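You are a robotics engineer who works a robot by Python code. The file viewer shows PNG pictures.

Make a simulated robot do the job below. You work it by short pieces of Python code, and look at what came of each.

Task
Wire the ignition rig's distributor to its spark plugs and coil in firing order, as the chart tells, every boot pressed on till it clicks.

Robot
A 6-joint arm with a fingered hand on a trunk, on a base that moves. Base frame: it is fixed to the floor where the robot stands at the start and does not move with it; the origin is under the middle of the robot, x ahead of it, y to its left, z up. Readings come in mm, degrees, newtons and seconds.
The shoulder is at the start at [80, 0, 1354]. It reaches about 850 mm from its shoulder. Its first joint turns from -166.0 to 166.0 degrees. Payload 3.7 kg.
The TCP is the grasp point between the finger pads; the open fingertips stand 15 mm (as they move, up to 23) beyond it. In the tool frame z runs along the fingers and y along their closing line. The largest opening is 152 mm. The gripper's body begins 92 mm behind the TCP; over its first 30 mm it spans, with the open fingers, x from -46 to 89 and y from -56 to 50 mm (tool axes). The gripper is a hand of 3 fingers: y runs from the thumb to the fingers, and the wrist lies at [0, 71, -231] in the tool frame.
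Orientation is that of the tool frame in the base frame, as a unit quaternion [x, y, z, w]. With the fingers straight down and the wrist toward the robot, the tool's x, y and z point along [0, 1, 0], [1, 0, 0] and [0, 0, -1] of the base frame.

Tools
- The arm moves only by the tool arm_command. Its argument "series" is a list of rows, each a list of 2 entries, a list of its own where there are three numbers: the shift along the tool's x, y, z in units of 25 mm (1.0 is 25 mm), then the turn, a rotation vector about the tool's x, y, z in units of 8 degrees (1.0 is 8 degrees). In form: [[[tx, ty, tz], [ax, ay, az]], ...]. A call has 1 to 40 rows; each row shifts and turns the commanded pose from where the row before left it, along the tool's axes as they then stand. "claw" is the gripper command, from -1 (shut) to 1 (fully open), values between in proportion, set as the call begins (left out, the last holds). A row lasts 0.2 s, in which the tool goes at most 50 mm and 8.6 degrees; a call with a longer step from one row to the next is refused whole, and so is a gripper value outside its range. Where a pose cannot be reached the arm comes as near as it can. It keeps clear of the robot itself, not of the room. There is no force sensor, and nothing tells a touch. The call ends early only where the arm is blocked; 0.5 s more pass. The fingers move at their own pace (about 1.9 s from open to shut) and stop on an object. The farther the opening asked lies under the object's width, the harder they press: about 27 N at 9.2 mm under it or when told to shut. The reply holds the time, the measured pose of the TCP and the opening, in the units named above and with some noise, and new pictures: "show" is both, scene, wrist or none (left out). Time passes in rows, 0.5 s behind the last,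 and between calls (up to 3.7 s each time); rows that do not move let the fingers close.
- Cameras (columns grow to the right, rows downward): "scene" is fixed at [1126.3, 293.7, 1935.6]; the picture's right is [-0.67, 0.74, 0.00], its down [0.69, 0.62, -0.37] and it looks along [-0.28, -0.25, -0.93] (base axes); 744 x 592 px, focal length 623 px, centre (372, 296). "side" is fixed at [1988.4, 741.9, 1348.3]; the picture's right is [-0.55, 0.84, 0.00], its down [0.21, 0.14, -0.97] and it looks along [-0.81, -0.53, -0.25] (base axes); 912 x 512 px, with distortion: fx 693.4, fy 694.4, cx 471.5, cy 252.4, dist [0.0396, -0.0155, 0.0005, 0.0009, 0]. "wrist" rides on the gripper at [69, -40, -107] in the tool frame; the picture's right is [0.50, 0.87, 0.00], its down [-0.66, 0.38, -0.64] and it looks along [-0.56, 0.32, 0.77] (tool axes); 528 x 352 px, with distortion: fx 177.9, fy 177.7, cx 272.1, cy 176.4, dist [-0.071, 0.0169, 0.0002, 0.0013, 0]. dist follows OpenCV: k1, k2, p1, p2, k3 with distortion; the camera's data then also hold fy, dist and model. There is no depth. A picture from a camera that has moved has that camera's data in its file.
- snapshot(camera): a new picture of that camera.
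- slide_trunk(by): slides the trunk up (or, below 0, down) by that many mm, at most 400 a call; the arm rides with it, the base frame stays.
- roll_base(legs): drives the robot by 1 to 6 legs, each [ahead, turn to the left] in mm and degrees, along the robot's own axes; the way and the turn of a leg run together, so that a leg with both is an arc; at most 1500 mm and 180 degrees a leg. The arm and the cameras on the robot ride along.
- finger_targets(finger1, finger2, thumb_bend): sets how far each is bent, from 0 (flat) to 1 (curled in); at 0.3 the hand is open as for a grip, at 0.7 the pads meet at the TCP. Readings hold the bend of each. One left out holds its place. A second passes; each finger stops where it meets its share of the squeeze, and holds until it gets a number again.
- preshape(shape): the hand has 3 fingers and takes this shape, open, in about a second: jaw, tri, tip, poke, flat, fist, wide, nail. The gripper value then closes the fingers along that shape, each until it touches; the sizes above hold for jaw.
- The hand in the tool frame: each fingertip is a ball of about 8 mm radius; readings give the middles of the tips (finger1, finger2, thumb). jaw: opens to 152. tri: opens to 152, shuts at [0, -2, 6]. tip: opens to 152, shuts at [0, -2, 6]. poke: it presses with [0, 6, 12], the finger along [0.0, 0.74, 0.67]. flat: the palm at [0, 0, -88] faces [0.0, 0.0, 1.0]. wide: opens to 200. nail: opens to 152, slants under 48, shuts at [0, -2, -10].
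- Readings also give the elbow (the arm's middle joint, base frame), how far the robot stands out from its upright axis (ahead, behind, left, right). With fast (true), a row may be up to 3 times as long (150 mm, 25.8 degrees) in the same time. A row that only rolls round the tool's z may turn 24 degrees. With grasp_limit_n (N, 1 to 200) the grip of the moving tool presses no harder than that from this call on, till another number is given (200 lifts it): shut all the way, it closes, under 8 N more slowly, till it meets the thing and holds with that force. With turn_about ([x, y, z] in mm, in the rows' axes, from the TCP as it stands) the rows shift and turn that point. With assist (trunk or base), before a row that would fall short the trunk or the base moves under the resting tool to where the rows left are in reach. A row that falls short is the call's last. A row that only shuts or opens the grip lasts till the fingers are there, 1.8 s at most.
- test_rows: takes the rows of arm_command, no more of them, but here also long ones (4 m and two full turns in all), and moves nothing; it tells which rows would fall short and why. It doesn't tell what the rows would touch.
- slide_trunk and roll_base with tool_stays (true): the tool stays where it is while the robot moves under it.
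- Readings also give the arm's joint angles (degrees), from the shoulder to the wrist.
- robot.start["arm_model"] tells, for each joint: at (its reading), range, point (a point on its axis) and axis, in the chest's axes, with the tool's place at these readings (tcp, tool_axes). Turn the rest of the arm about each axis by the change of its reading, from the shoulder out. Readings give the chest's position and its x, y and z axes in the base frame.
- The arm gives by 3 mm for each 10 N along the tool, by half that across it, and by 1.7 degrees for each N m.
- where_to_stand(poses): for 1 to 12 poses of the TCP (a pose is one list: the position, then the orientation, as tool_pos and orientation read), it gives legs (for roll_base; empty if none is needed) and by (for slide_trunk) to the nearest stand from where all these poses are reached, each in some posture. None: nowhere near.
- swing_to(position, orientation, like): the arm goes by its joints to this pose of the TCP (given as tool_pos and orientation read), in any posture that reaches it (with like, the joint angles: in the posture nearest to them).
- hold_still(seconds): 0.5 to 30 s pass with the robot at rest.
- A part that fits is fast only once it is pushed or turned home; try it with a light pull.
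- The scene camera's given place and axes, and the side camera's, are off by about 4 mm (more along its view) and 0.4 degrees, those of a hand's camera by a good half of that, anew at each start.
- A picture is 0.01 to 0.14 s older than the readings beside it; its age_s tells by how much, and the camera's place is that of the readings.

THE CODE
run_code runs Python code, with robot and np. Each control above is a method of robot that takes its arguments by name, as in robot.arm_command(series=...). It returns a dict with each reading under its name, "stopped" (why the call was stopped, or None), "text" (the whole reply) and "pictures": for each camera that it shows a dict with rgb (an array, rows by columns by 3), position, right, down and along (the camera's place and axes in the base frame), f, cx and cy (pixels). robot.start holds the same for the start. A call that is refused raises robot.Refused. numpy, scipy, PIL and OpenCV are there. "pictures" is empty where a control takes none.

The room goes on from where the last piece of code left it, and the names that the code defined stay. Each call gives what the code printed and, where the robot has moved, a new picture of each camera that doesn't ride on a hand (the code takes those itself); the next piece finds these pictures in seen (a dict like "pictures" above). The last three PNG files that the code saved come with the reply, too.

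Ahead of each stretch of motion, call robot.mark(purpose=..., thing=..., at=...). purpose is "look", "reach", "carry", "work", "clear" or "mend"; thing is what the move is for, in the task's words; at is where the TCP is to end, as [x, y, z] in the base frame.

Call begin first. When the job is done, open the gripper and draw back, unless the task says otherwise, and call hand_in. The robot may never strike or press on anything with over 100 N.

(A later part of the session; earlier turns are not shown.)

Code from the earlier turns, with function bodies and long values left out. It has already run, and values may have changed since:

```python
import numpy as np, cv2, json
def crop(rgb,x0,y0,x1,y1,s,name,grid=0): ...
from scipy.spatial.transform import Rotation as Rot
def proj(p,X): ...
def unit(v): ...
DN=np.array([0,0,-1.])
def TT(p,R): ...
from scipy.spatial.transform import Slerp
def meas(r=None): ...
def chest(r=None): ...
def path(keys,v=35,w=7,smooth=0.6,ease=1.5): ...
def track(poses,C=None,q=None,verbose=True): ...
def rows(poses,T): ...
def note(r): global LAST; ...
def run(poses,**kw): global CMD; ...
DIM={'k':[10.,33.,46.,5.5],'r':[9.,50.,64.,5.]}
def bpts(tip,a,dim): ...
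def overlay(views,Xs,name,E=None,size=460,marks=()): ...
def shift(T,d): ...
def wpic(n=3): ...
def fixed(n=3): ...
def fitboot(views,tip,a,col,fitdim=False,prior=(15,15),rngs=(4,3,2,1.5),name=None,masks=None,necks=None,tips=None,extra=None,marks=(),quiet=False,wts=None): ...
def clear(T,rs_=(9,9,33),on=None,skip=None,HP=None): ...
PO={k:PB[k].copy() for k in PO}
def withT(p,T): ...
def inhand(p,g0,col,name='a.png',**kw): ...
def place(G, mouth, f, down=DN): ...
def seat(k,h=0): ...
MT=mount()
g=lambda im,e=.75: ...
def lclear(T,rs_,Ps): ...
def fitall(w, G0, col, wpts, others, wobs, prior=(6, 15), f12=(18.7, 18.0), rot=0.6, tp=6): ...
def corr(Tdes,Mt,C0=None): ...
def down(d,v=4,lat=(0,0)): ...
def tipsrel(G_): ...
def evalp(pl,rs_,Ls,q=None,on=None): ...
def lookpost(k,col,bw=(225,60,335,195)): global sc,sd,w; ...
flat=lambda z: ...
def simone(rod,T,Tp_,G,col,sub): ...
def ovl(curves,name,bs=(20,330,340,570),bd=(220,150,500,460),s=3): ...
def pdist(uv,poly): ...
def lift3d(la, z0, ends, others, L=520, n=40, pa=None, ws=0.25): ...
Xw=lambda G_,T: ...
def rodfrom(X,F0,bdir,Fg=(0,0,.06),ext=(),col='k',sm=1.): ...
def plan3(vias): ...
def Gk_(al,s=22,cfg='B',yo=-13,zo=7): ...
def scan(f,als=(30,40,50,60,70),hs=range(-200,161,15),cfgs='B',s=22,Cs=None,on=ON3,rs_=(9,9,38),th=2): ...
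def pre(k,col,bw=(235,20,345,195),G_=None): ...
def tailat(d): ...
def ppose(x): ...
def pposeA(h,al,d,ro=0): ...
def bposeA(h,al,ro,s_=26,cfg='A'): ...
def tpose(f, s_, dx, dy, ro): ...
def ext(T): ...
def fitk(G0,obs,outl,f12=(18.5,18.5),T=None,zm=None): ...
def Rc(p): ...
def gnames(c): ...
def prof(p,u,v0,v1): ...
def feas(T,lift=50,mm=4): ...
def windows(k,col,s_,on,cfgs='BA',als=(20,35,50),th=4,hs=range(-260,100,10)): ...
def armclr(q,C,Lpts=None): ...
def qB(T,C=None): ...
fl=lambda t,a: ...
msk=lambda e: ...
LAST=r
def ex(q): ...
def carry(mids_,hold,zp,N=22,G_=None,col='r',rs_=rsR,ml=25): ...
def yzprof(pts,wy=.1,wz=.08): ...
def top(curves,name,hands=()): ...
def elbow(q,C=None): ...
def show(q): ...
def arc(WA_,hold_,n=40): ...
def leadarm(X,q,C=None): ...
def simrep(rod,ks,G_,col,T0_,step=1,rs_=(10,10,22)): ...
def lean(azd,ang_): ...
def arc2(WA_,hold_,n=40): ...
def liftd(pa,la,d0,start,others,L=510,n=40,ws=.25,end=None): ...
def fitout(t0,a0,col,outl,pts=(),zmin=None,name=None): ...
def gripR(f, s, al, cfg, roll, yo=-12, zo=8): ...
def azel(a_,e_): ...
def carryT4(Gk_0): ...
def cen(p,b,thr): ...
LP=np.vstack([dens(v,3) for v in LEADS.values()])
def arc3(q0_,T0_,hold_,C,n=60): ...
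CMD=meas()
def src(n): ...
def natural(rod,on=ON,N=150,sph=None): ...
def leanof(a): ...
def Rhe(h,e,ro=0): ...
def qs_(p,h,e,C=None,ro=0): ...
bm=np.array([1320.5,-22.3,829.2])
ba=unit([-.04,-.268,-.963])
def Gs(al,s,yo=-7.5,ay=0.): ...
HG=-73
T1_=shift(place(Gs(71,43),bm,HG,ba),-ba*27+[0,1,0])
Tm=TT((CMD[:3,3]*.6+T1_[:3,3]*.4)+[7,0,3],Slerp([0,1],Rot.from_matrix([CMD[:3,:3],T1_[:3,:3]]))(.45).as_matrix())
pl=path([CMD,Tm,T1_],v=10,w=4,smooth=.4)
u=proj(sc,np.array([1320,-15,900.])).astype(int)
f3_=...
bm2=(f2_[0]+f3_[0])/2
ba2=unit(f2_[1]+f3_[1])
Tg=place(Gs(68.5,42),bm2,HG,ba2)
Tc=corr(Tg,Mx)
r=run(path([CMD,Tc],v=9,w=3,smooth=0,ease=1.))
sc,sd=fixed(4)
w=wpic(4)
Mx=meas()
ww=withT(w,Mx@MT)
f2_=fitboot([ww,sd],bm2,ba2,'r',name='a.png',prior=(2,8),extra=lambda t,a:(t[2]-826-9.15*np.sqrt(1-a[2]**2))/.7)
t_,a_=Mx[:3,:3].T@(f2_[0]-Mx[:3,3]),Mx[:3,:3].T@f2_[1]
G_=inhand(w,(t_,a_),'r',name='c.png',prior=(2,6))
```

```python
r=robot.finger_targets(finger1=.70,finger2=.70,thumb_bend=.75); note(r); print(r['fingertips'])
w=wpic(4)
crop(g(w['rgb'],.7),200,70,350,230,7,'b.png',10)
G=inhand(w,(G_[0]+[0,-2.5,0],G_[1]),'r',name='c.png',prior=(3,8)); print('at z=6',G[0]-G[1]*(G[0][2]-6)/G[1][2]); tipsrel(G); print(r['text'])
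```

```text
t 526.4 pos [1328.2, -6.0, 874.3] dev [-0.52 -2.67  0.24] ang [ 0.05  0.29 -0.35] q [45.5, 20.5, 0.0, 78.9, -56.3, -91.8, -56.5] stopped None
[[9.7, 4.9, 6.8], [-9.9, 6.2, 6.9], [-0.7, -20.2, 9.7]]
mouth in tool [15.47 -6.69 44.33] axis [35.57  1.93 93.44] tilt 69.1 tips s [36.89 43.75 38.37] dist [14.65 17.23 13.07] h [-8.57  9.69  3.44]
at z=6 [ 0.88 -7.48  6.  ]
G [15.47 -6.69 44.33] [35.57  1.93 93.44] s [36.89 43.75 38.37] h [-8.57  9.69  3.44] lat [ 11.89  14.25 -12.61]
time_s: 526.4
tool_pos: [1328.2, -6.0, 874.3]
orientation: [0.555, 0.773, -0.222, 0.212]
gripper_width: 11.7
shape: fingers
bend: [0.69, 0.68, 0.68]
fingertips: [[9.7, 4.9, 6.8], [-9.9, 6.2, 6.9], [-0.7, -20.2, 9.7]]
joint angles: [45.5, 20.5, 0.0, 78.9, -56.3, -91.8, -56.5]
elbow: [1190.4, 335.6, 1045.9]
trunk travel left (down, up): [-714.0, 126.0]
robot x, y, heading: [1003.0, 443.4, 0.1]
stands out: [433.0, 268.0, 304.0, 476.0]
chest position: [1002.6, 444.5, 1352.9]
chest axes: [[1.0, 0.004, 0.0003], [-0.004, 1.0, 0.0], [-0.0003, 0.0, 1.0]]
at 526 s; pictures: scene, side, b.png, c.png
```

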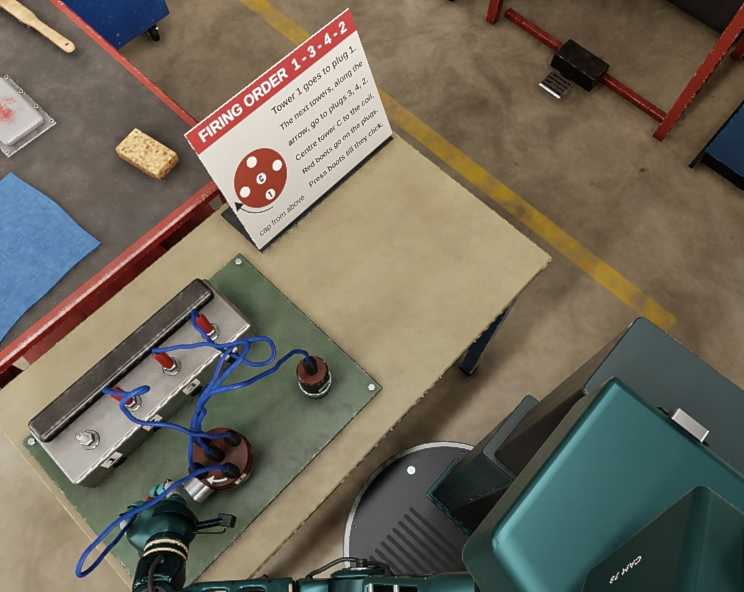

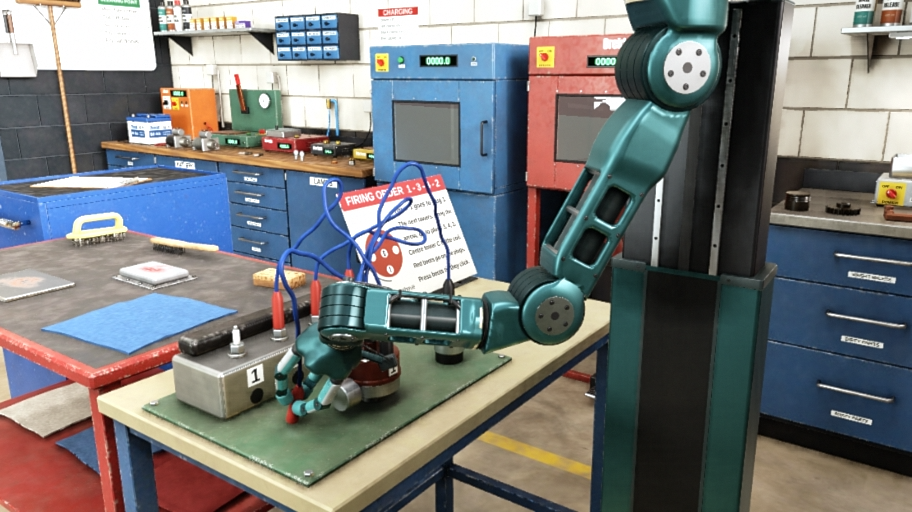

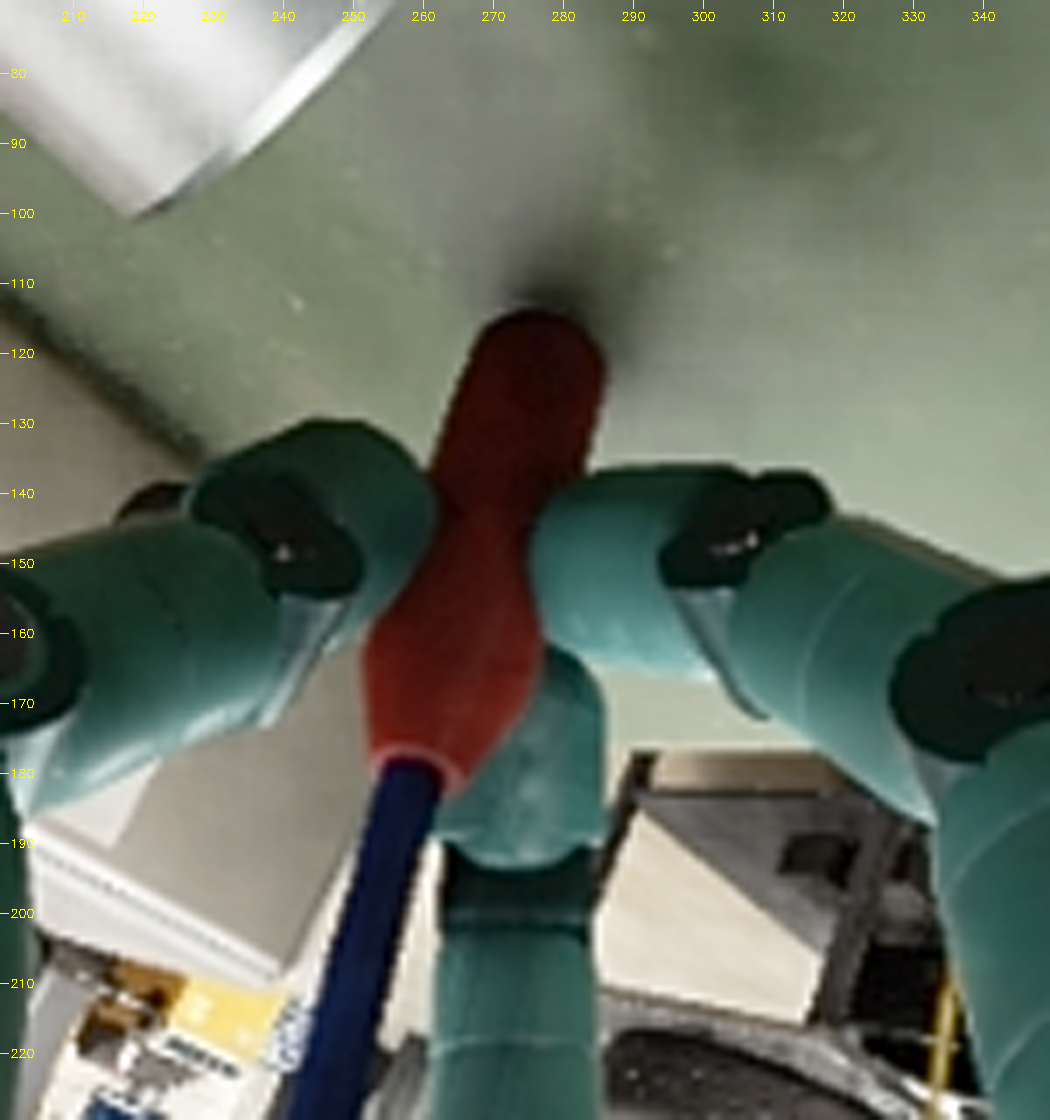

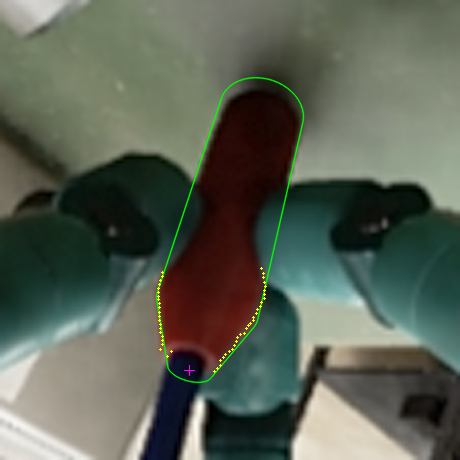

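```python
def px7(L,o=(200,70),s=7): return [((x/s+o[0]-.5),(y/s+o[1]-.5)) for x,y in L]
wp=px7([(437,450),(455,385),(480,330),(535,309),(585,328),(605,370),(597,420),(588,462),(364,660),(368,720),(541,650),(532,705),(500,750)])
sc,sd=fixed(4)
G1,Mt=fitall(w,G,'r',wp,[],[],f12=(16.3,16.8)); tipsrel(G1)
Mx=meas(); overlay([withT(w,Mx@MT),sd],[bpts(*G1,DIM['r'])@Mx[:3,:3].T+Mx[:3,3]],'a.png')
G=G1
HP1=-72
keys=[CMD,shift(CMD,[2,-1,22]),place(G,[1328,-48,925],-73,lean(90,9)),place(G,[1324,-108,975],HP1,lean(90,2)),place(G,seat('p1',50),HP1)]
plc=path(keys,v=20,w=5); rsg=(11,11,25)
evalp(plc,rsg,{'LP':LP})
print([(T[:3,:3]@G[0]+T[:3,3]).round().tolist() for T in plc])
print([armclr(qB(T),chest()) for T in plc[::3]])
print(robot.test_rows(series=rows(plc+[place(G,seat('p1',20),HP1),place(G,seat('p1',-10),HP1)],CMD))['text'])
```

```text
G [12.46 -5.29 46.28] [31.95  3.71 94.69] tilt 71.2 pose off [0. 0. 0. 0. 0. 0.] px off [] cost 5.6
world mouth [1323.26  -24.77  830.16] axis [  1.84 -29.33 -95.59]
G [12.46 -5.29 46.28] [31.95  3.71 94.69] s [37.89 44.01 39.39] h [-11.22   7.11   2.24] lat [ 10.44  13.99 -13.29]
rows 13 maxstep 8.1 minmarg 14.7 end [ 59.75  56.16   0.    52.   -43.89 -93.22 -85.87]
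clear [9, 23, 31, 40, 40, 47, 57, 62, 56, 55, 50, 47, 47] (9.1, 'can', 'th')
LP [36, 34, 37, 41, 37, 36, 36, 37, 28, 17, 16, 20, 16]
ex 187
[[1325.0, -23.0, 837.0], [1326.0, -25.0, 854.0], [1327.0, -30.0, 872.0], [1327.0, -36.0, 889.0], [1328.0, -42.0, 907.0], [1328.0, -50.0, 923.0], [1327.0, -62.0, 937.0], [1326.0, -76.0, 948.0], [1325.0, -90.0, 960.0], [1324.0, -105.0, 971.0], [1323.0, -123.0, 975.0], [1322.0, -140.0, 977.0], [1321.0, -146.0, 977.0]]
[(159, 151), (164, 158), (138, 162), (107, 170), (86, 189)]
every row is in reach
fingertips at the last pose, as now bent (base frame): [[1328.0, -134.0, 955.0], [1337.0, -150.0, 961.0], [1309.0, -153.0, 956.0]]
at 526 s; pictures: scene, side, a.png
```

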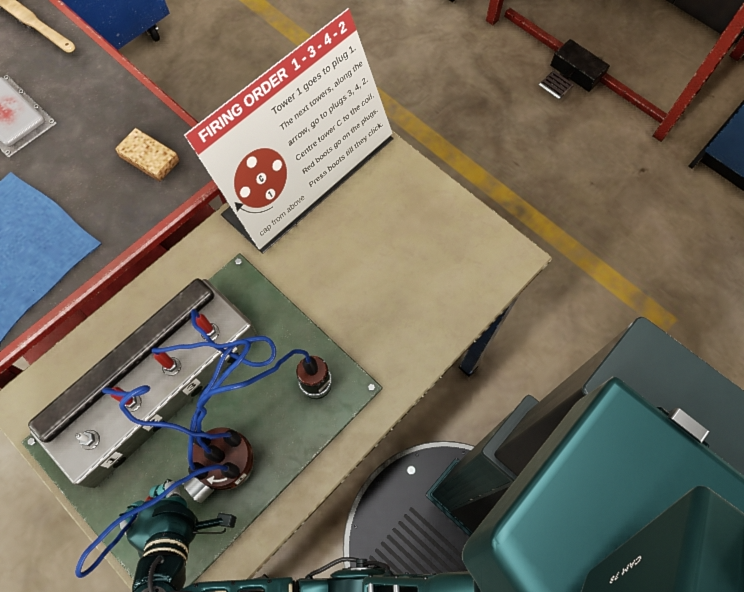

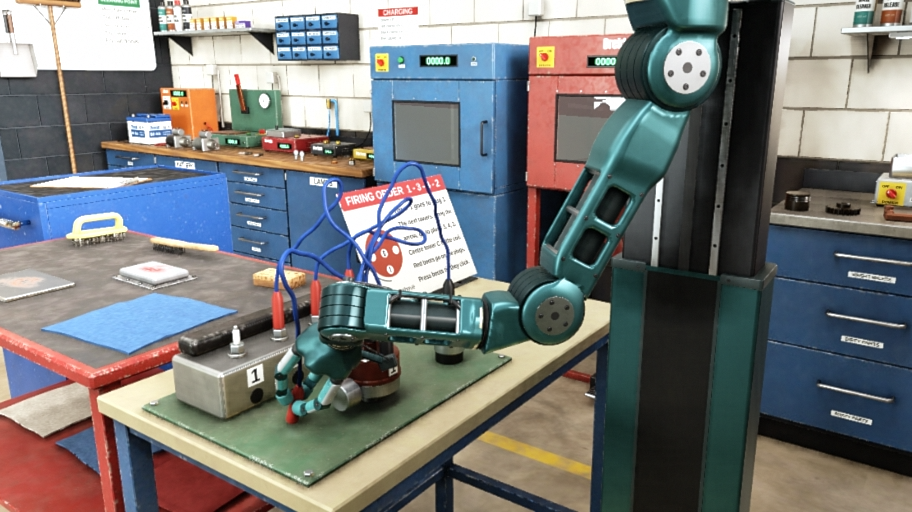

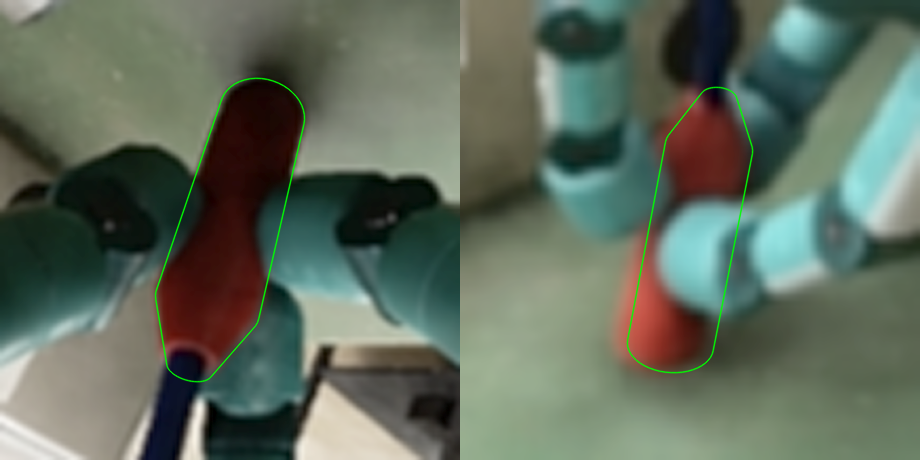

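```python
robot.mark(purpose='carry',thing='red boot of the tower 1 lead to plug 1',at=place(G,seat('p1',0),HP1)[:3,3].round().tolist())
r=run(plc); print(r['fingertips'])
sc,sd=fixed(5); w=wpic(4)
pre('p1','r',bw=(225,60,335,200))
ovl([],'c.png',bs=(20,330,340,570),bd=(160,120,500,440))
```

```text
t 529.5 pos [1326.9, -141.5, 1024.2] dev [ 0.4  -1.61 -0.41] ang [-0.57  0.08 -0.24] q [59.7, 55.9, 0.0, 52.3, -44.1, -93.1, -85.5] stopped None
[[9.2, 5.2, 6.2], [-9.9, 6.2, 6.9], [-0.7, -20.2, 9.7]]
{'p1': [279.2, 110.1], 'p2': [212.0, 16.6], 'p3': [-89.0, -458.9], 'p4': [-3274018.7, -4904044.0]}
at 529 s; pictures: scene, side, b.png, a.png, c.png
```

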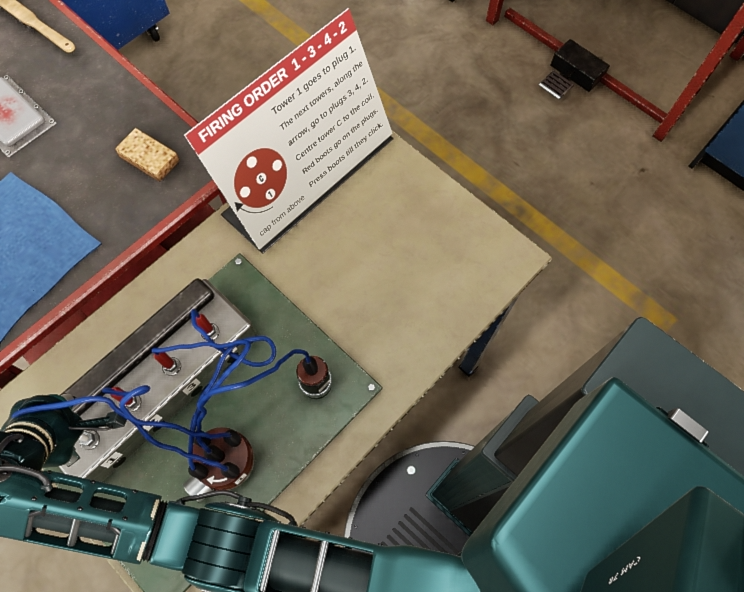

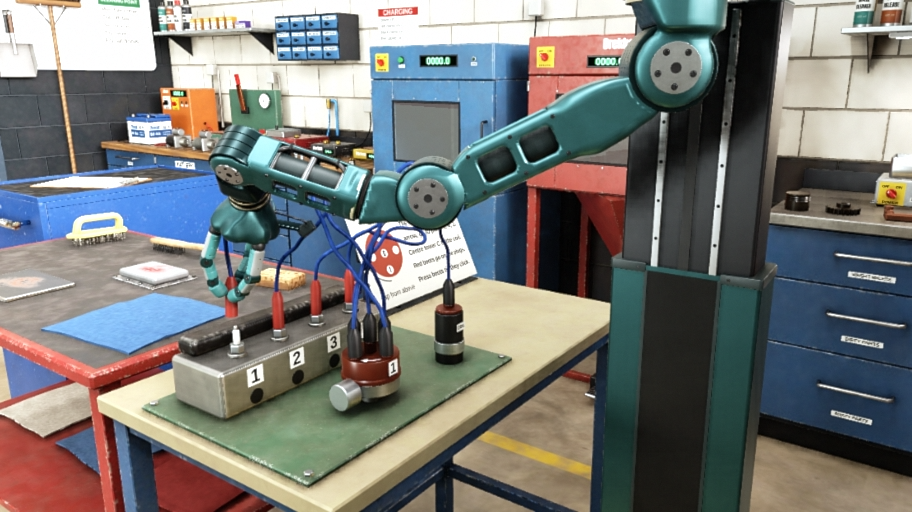

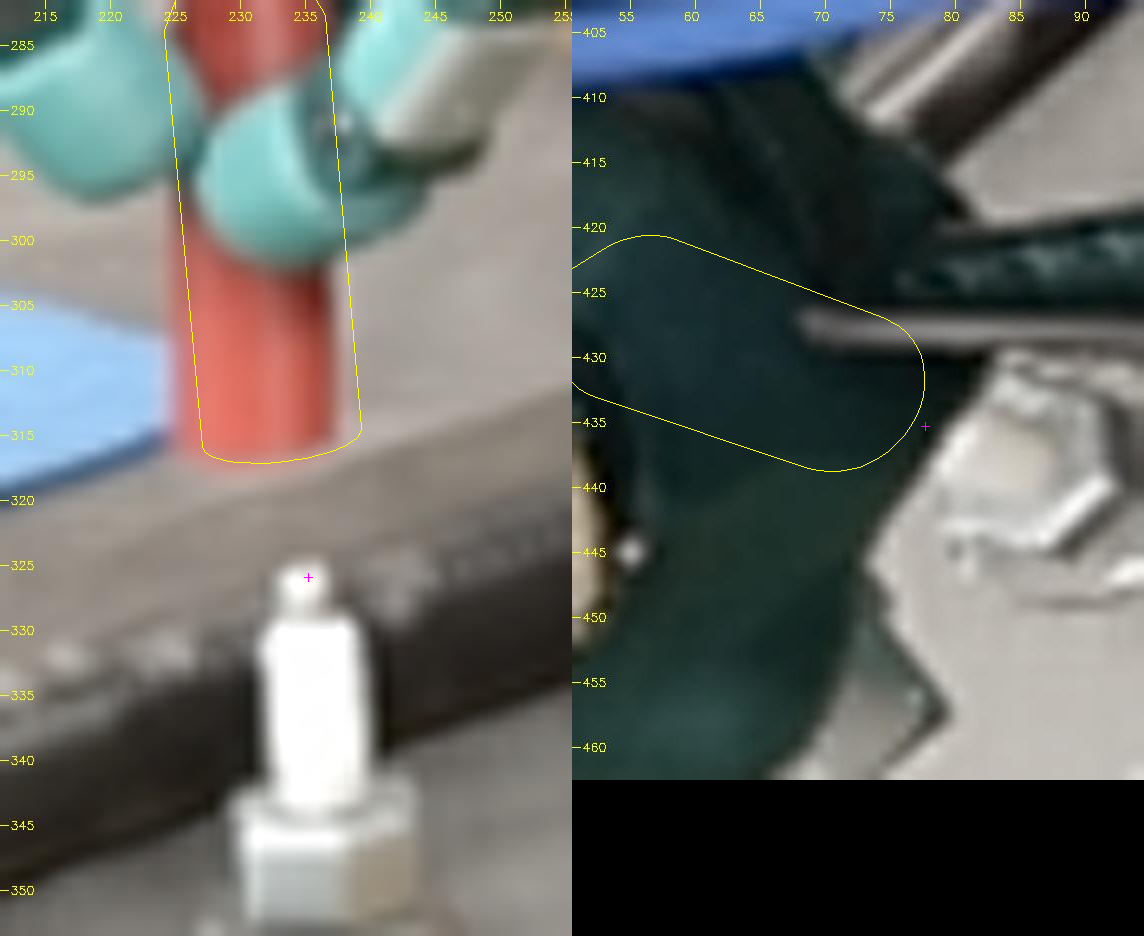

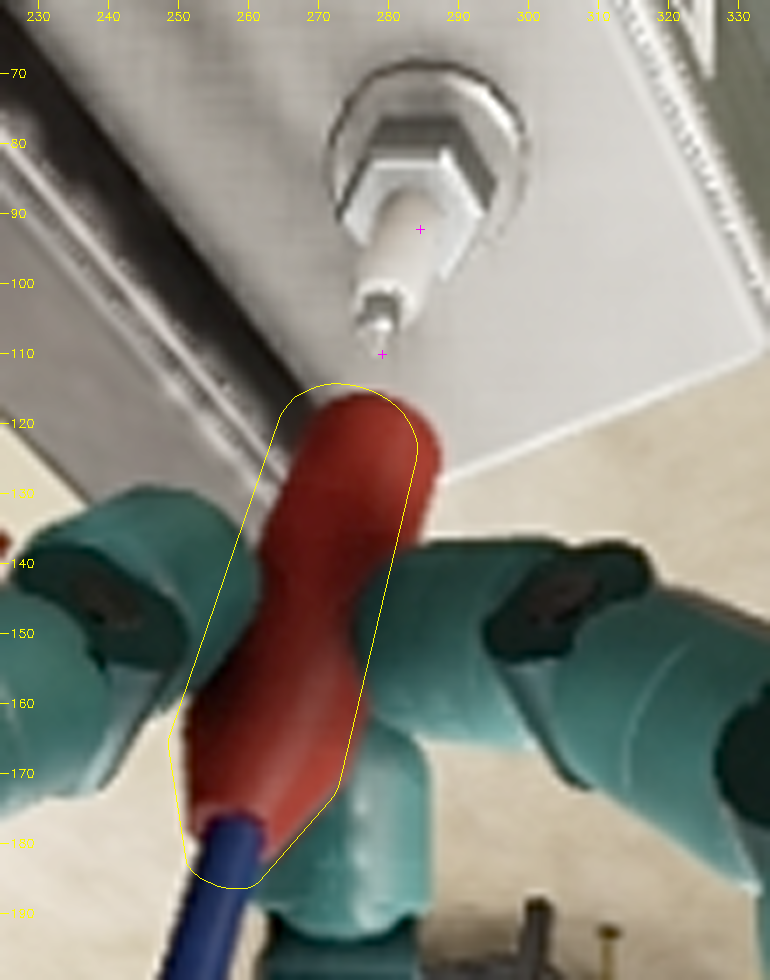

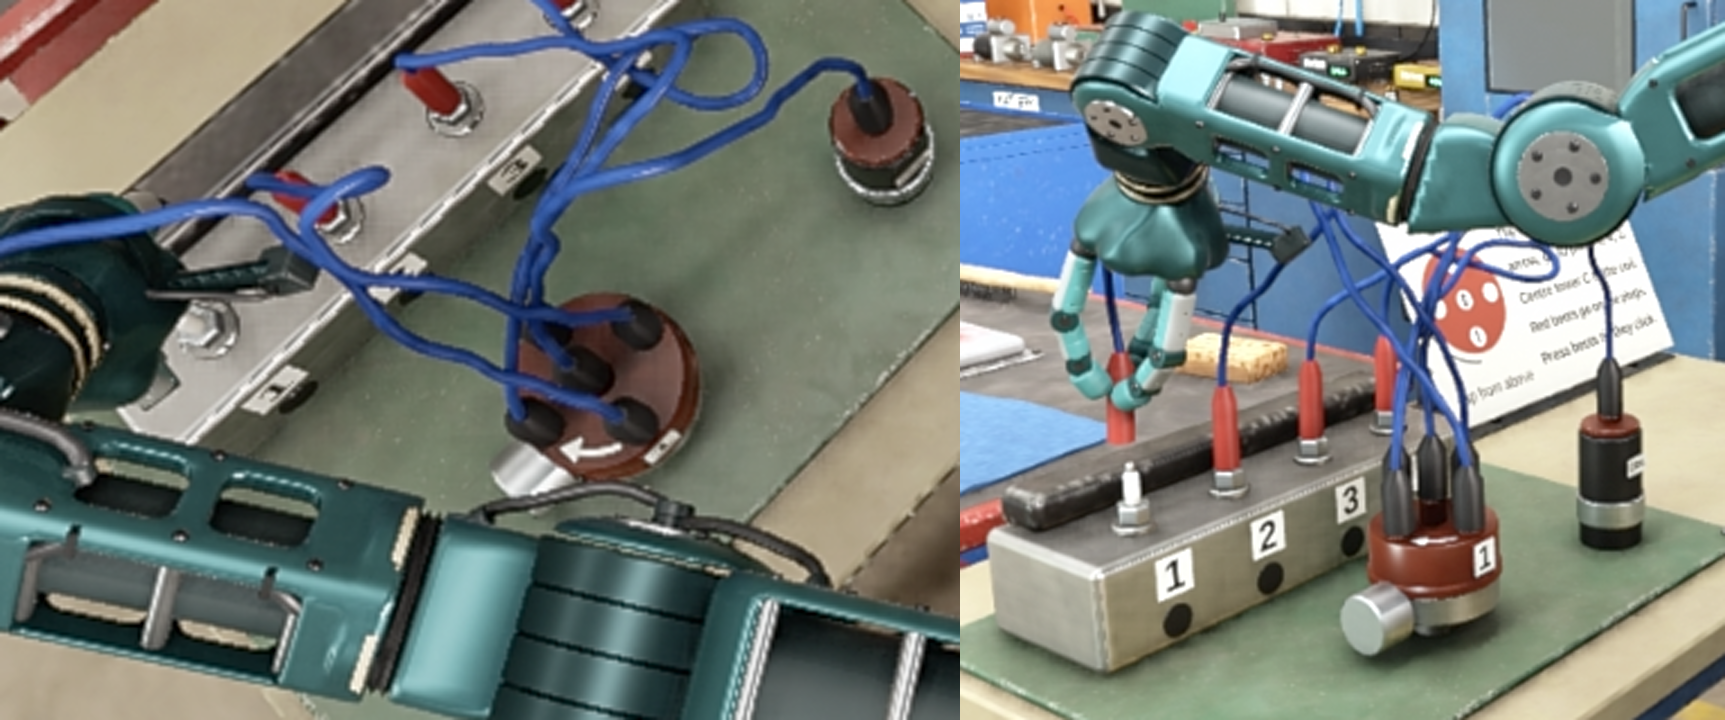

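```python
wp=px7([(262,535),(285,480),(310,425),(345,397),(375,394),(415,408),(439,445),(433,495),(421,535),(186,730),(186,790),(368,705),(360,755),(320,810)],(225,60))
sp=px7([(168,250),(168,320),(169,390),(171,440),(250,475),(300,466),(335,420),(335,360),(334,300)],(212,282),13)
Mx=meas()
u=proj(sd,Mx[:3,:3]@(G[0]-G[1]*40)+Mx[:3,3]).astype(int); b=(u[0]-25,u[1]-45,u[0]+25,u[1]+30); crop(g(sd['rgb'],.7),*b,13,'b.png',5)
G1,Mt=fitall(w,G,'r',wp,[(sd,sp,None)],[(PO['p1'],(278.5,106.4)),(seat('p1'),(283.4,89.2)),(seat('p1',-18),(285.6,83.1))],f12=(16.3,16.8)); tipsrel(G1)
print([proj(withT(w,Mt@MT),x) for x in (PO['p1'],seat('p1'),seat('p1',-18))])
overlay([withT(w,Mt@MT),sd],[bpts(*G1,DIM['r'])@Mt[:3,:3].T+Mt[:3,3]],'a.png',marks=[PO['p1'],seat('p1')])
```

```text
G [11.03 -2.71 47.17] [27.73 10.28 95.53] tilt 72.8 pose off [3.17 1.38 1.93 0.55 0.19 0.01] px off [-0.5  -0.65] cost 12.5
world mouth [1327.62 -146.19  978.06] axis [  7.29  -1.24 -99.73]
G [11.03 -2.71 47.17] [27.73 10.28 95.53] s [38.83 43.35 40.84] h [-13.1    3.88   5.23] lat [  8.06  15.63 -12.32]
[array([278.11, 106.86]), array([283.42,  89.79]), array([285.96,  81.64])]
at 529 s; pictures: b.png, a.png
```

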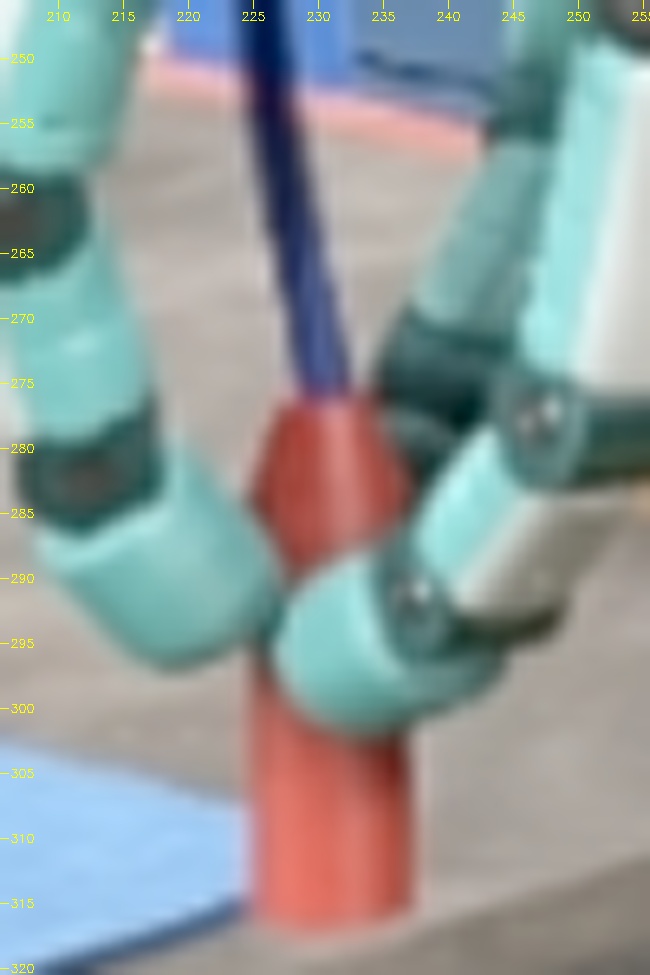

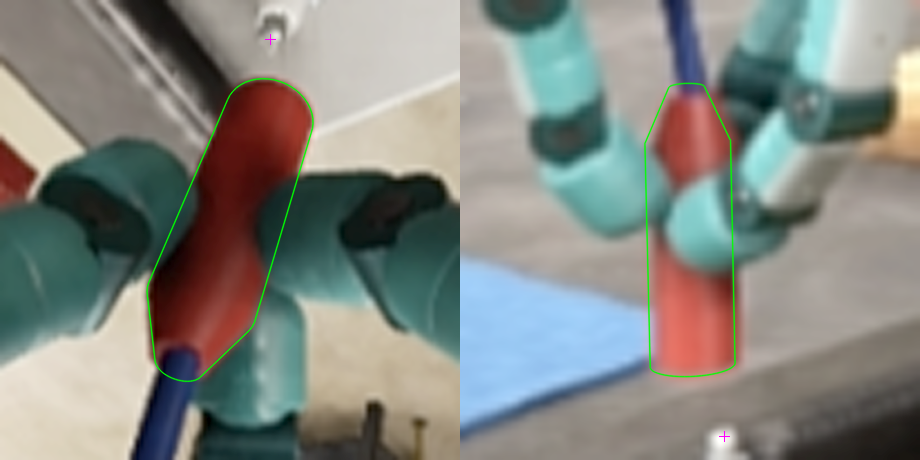

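```python
sp2=sp+[(224.8,283.7),(237.2,283.2),(226.3,278.5),(235.3,278.5)]
G1,Mt=fitall(w,G,'r',wp,[(sd,sp2,np.array([230.5,276.2]))],[(PO['p1'],(278.5,106.4)),(seat('p1'),(283.4,89.2))],f12=(16.0,16.5)); tipsrel(G1)
overlay([withT(w,Mt@MT),sd],[bpts(*G1,DIM['r'])@Mt[:3,:3].T+Mt[:3,3]],'a.png',marks=[PO['p1'],seat('p1')])
print('plug axis in side',proj(sd,seat('p1',51)),proj(sd,seat('p1',116)))
M_=meas(); print('heading now',np.degrees(np.arctan2(M_[1,2],M_[0,2])))
def align(Mt,G_,mouth):
    aw=Mt[:3,:3]@G_[1]; ax=np.cross(aw,DN); R=Rot.from_rotvec(unit(ax)*np.arcsin(np.linalg.norm(ax))).as_matrix()@Mt[:3,:3]
    return TT(np.array(mouth)-R@G_[0],R)
C00=CMD.copy()
for hh in (39,14,-10):
    T=corr(align(Mt,G1,seat('p1',hh)),Mt,C00); print(hh,T[:3,3],qB(T),clear(T,rsg,skip='p1'),lclear(T,rsg,LP))
```

```text
G [11.03 -2.73 47.05] [27.41 10.36 95.61] tilt 73.0 pose off [ 2.99  1.56  1.5  -0.02 -0.28  0.01] px off [-0.61 -0.41] cost 10.0
world mouth [1327.81 -146.47  977.79] axis [  8.31  -2.5  -99.62]
G [11.03 -2.73 47.05] [27.41 10.36 95.61] s [38.74 43.2  40.74] h [-13.01   3.93   5.46] lat [  8.06  15.75 -12.19]
plug axis in side [234.13 314.49] [230.41 275.01]
heading now -72.94359224198129
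39 [1323.97 -140.13 1012.63] [ 58.74  59.35   0.    42.08 -47.28 -91.13 -83.62] (42.7, 'p2', 'th') 19.2
14 [1323.97 -140.13  987.63] [ 58.74  59.15   0.    37.08 -47.32 -87.6  -79.81] (29.9, 'p2', 'th') 21.2
-10 [1323.97 -140.13  963.63] [ 58.74  60.08   0.    29.81 -47.69 -83.32 -75.12] (25.7, 'p2', 'th') 24.5
at 529 s; pictures: a.png
```

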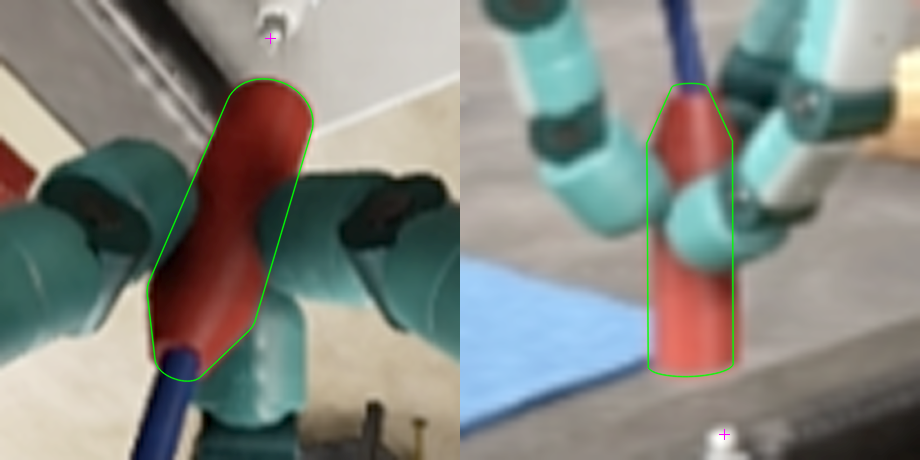

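```python
def align(Mt,G_,mouth,dh=0):
    aw=Mt[:3,:3]@G_[1]; ax=np.cross(aw,DN); R=Rot.from_euler('z',dh,degrees=True).as_matrix()@Rot.from_rotvec(unit(ax)*np.arcsin(np.linalg.norm(ax))).as_matrix()@Mt[:3,:3]
    return TT(np.array(mouth)-R@G_[0],R)
G=G1
Ta=corr(align(Mt,G1,seat('p1',38)+[.3,-.4,0],4),Mt,C00)
print(qB(shift(Ta,[0,0,-48])))
r=run(path([CMD,Ta],v=6,w=2,smooth=0,ease=1.)); print(r['fingertips'])
sc,sd=fixed(5); w=wpic(4)
u=proj(sd,seat('p1',50)).astype(int); b=(u[0]-25,u[1]-42,u[0]+25,u[1]+38); print(b); crop(g(sd['rgb'],.8),*b,13,'b.png',5)
crop(g(w['rgb'],.8),240,70,310,195,9,'a.png',10)
```

```text
[ 59.14  56.72   0.    37.15 -46.79 -82.79 -81.05]
t 530.8 pos [1322.5, -142.5, 1012.2] dev [-1.38 -2.38  0.57] ang [-0.12  0.06 -0.14] q [59.2, 57.3, 0.0, 46.2, -46.5, -89.4, -88.0] stopped None
[[9.2, 5.2, 6.2], [-9.9, 6.2, 6.9], [-0.7, -20.2, 9.7]]
(np.int64(209), np.int64(273), np.int64(259), np.int64(353))
at 531 s; pictures: scene, side, b.png, a.png
```

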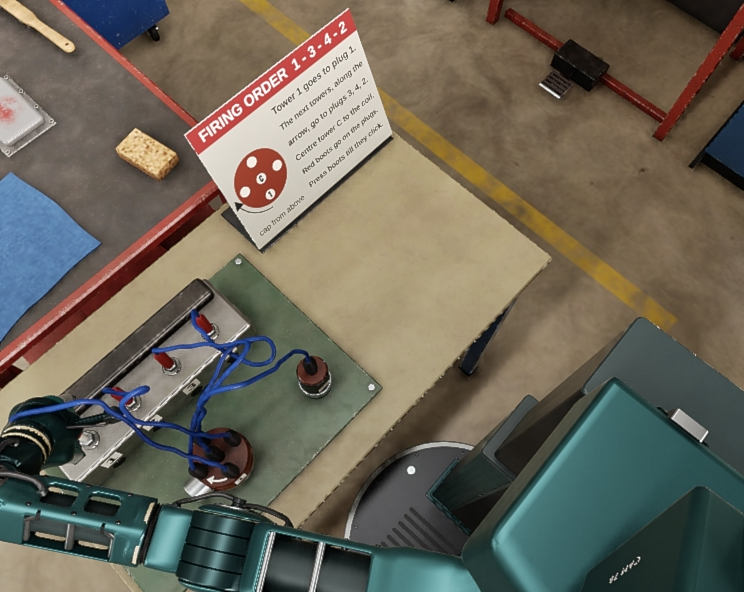

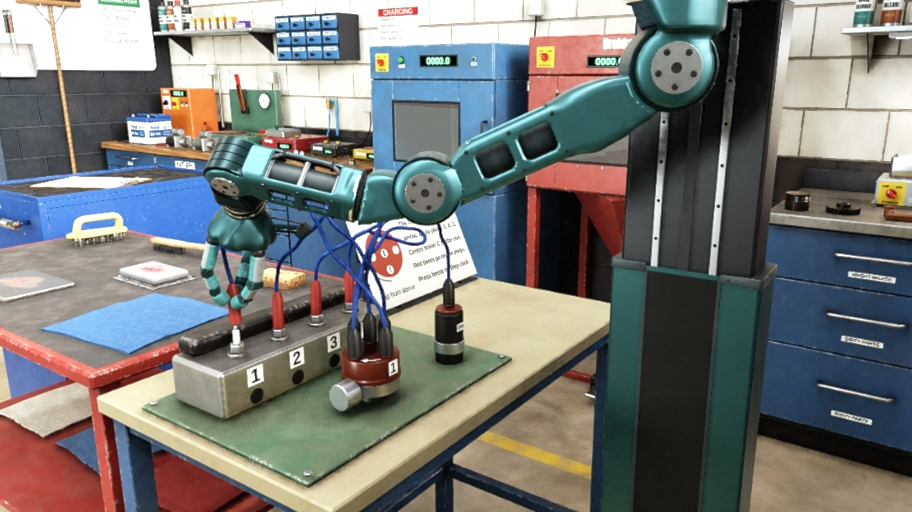

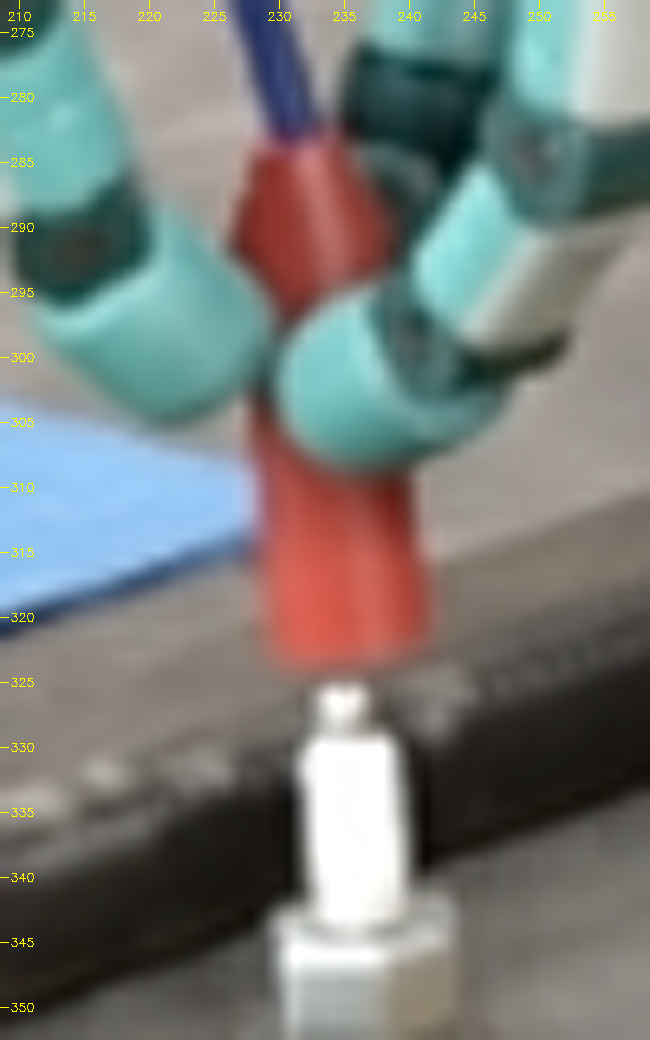

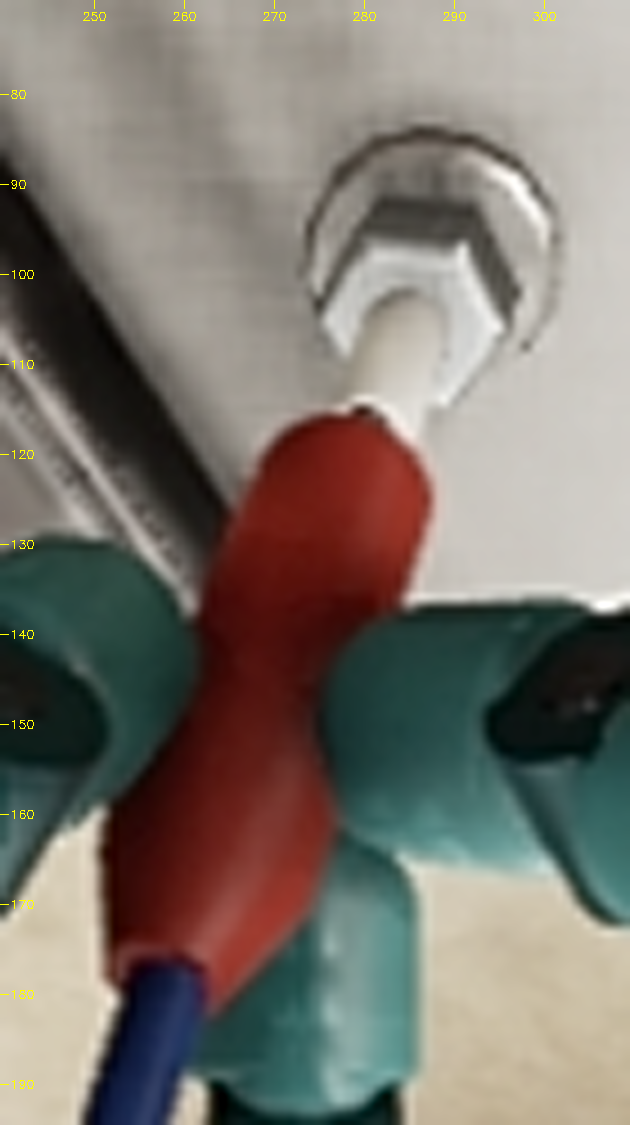

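```python
robot.mark(purpose='work',thing='press the red boot onto plug 1 till it clicks',at=(CMD[:3,3]-[0,0,38]).round().tolist())
z0=meas()[2,3]; print('z at seat should be',z0-38)
r=down(25,v=7)
dv=meas()[:3,3]-CMD[:3,3]
if dv[2]<2.5: r=down(20,v=5)
lookpost('p1','r',bw=(235,70,325,200))
```

```text
z at seat should be 974.2
t 532.3 pos [1324.1, -141.4, 989.5] dev [ 0.22 -1.28  2.87] ang [-0.39  0.08 -0.11] q [59.1, 56.9, 0.0, 42.0, -46.7, -86.2, -84.5] stopped None
  tips [[9.2, 5.2, 6.2], [-9.9, 6.2, 6.9], [-0.7, -20.2, 9.7]]
at 532 s; pictures: scene, side, b.png, a.png
```

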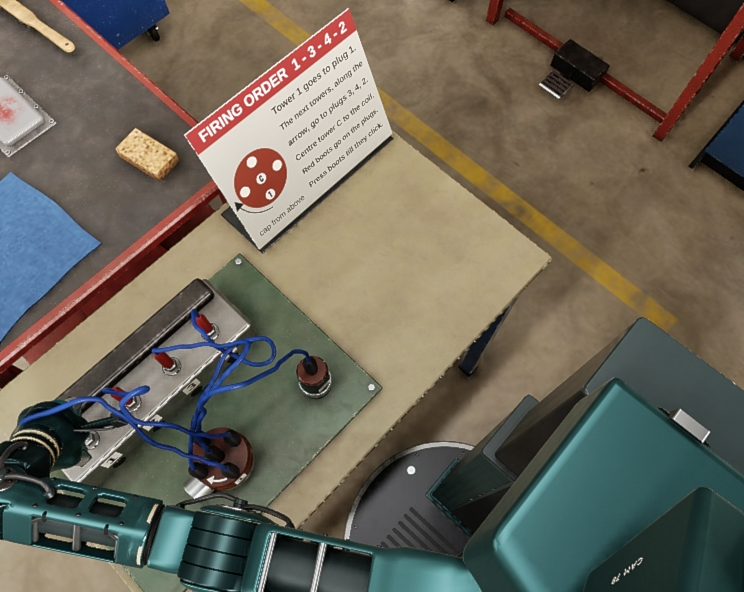

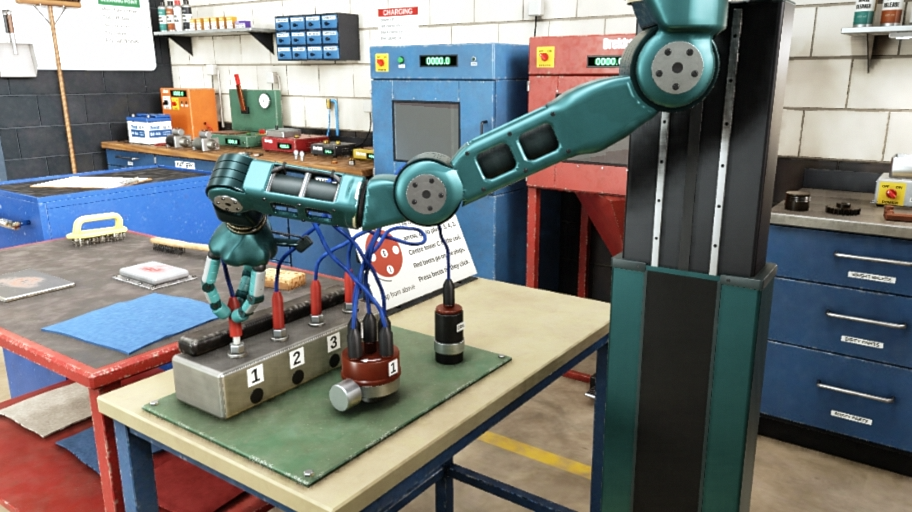

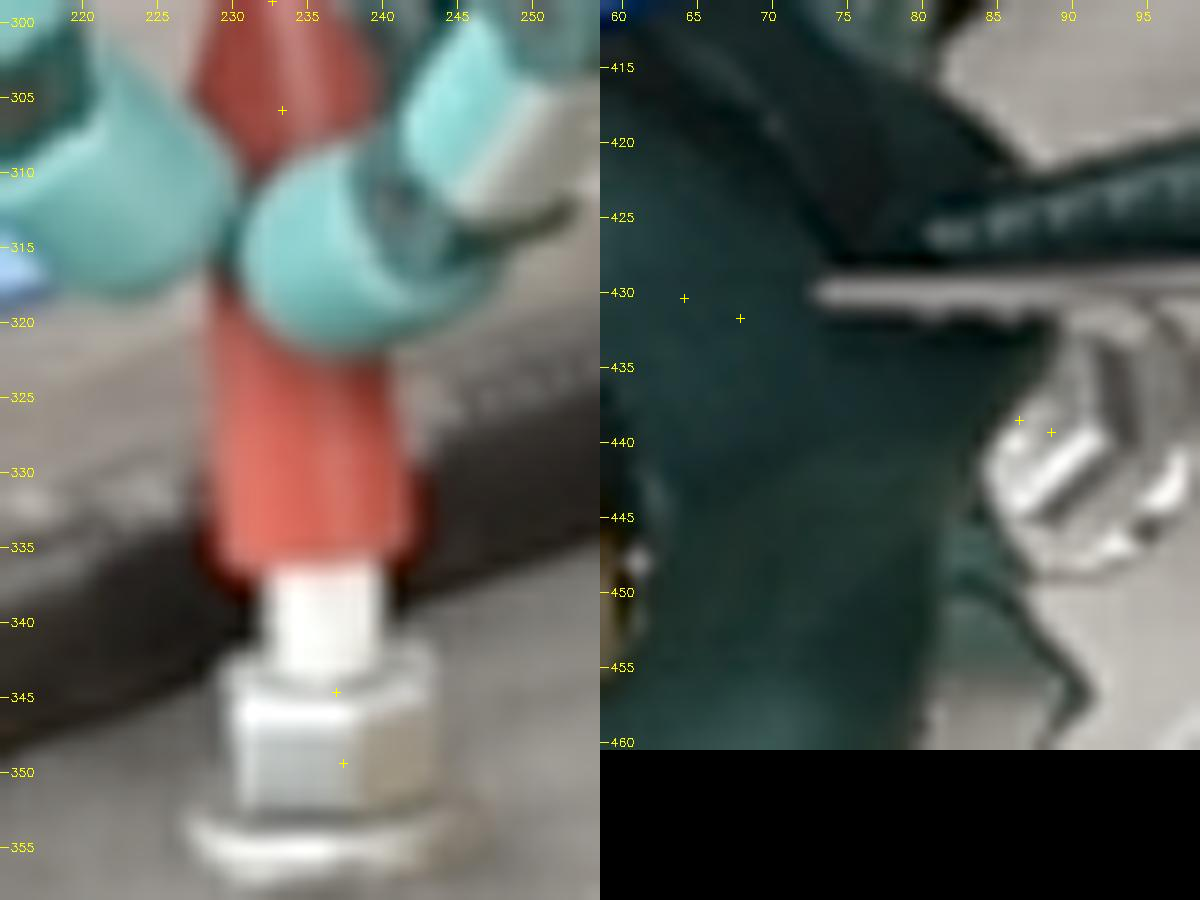

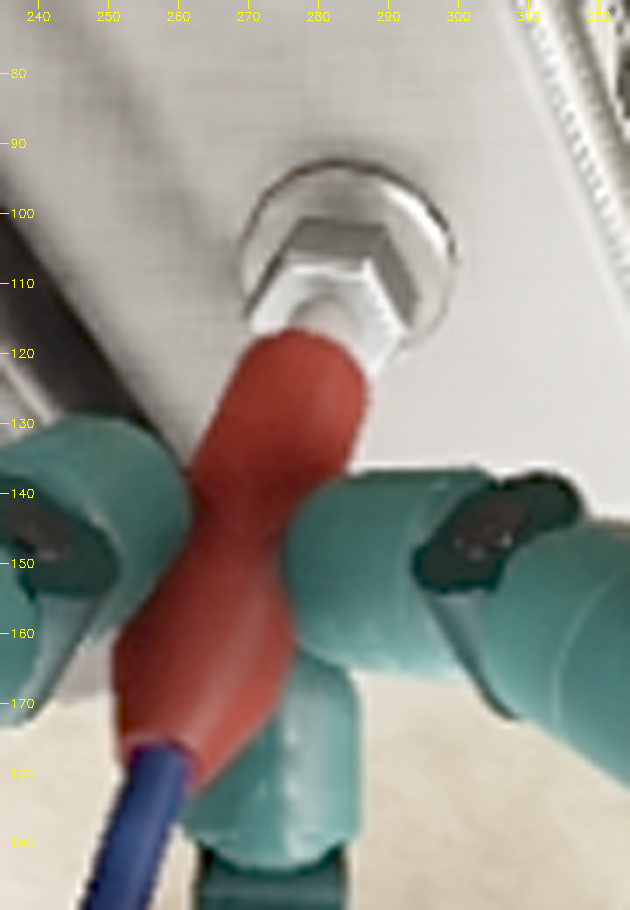

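```python
r=down(21,v=5,lat=(.5,.4))
lookpost('p1','r',bw=(235,70,325,200))
```

```text
t 533.7 pos [1323.0, -142.8, 973.2] dev [-1.38 -3.08  7.57] ang [-0.74  0.16 -0.12] q [59.1, 57.5, 0.0, 37.2, -47.3, -83.2, -81.2] stopped None
  tips [[9.8, 5.1, 7.6], [-10.9, 5.7, 8.5], [-0.2, -17.3, 10.1]]
at 534 s; pictures: scene, side, b.png, a.png
```

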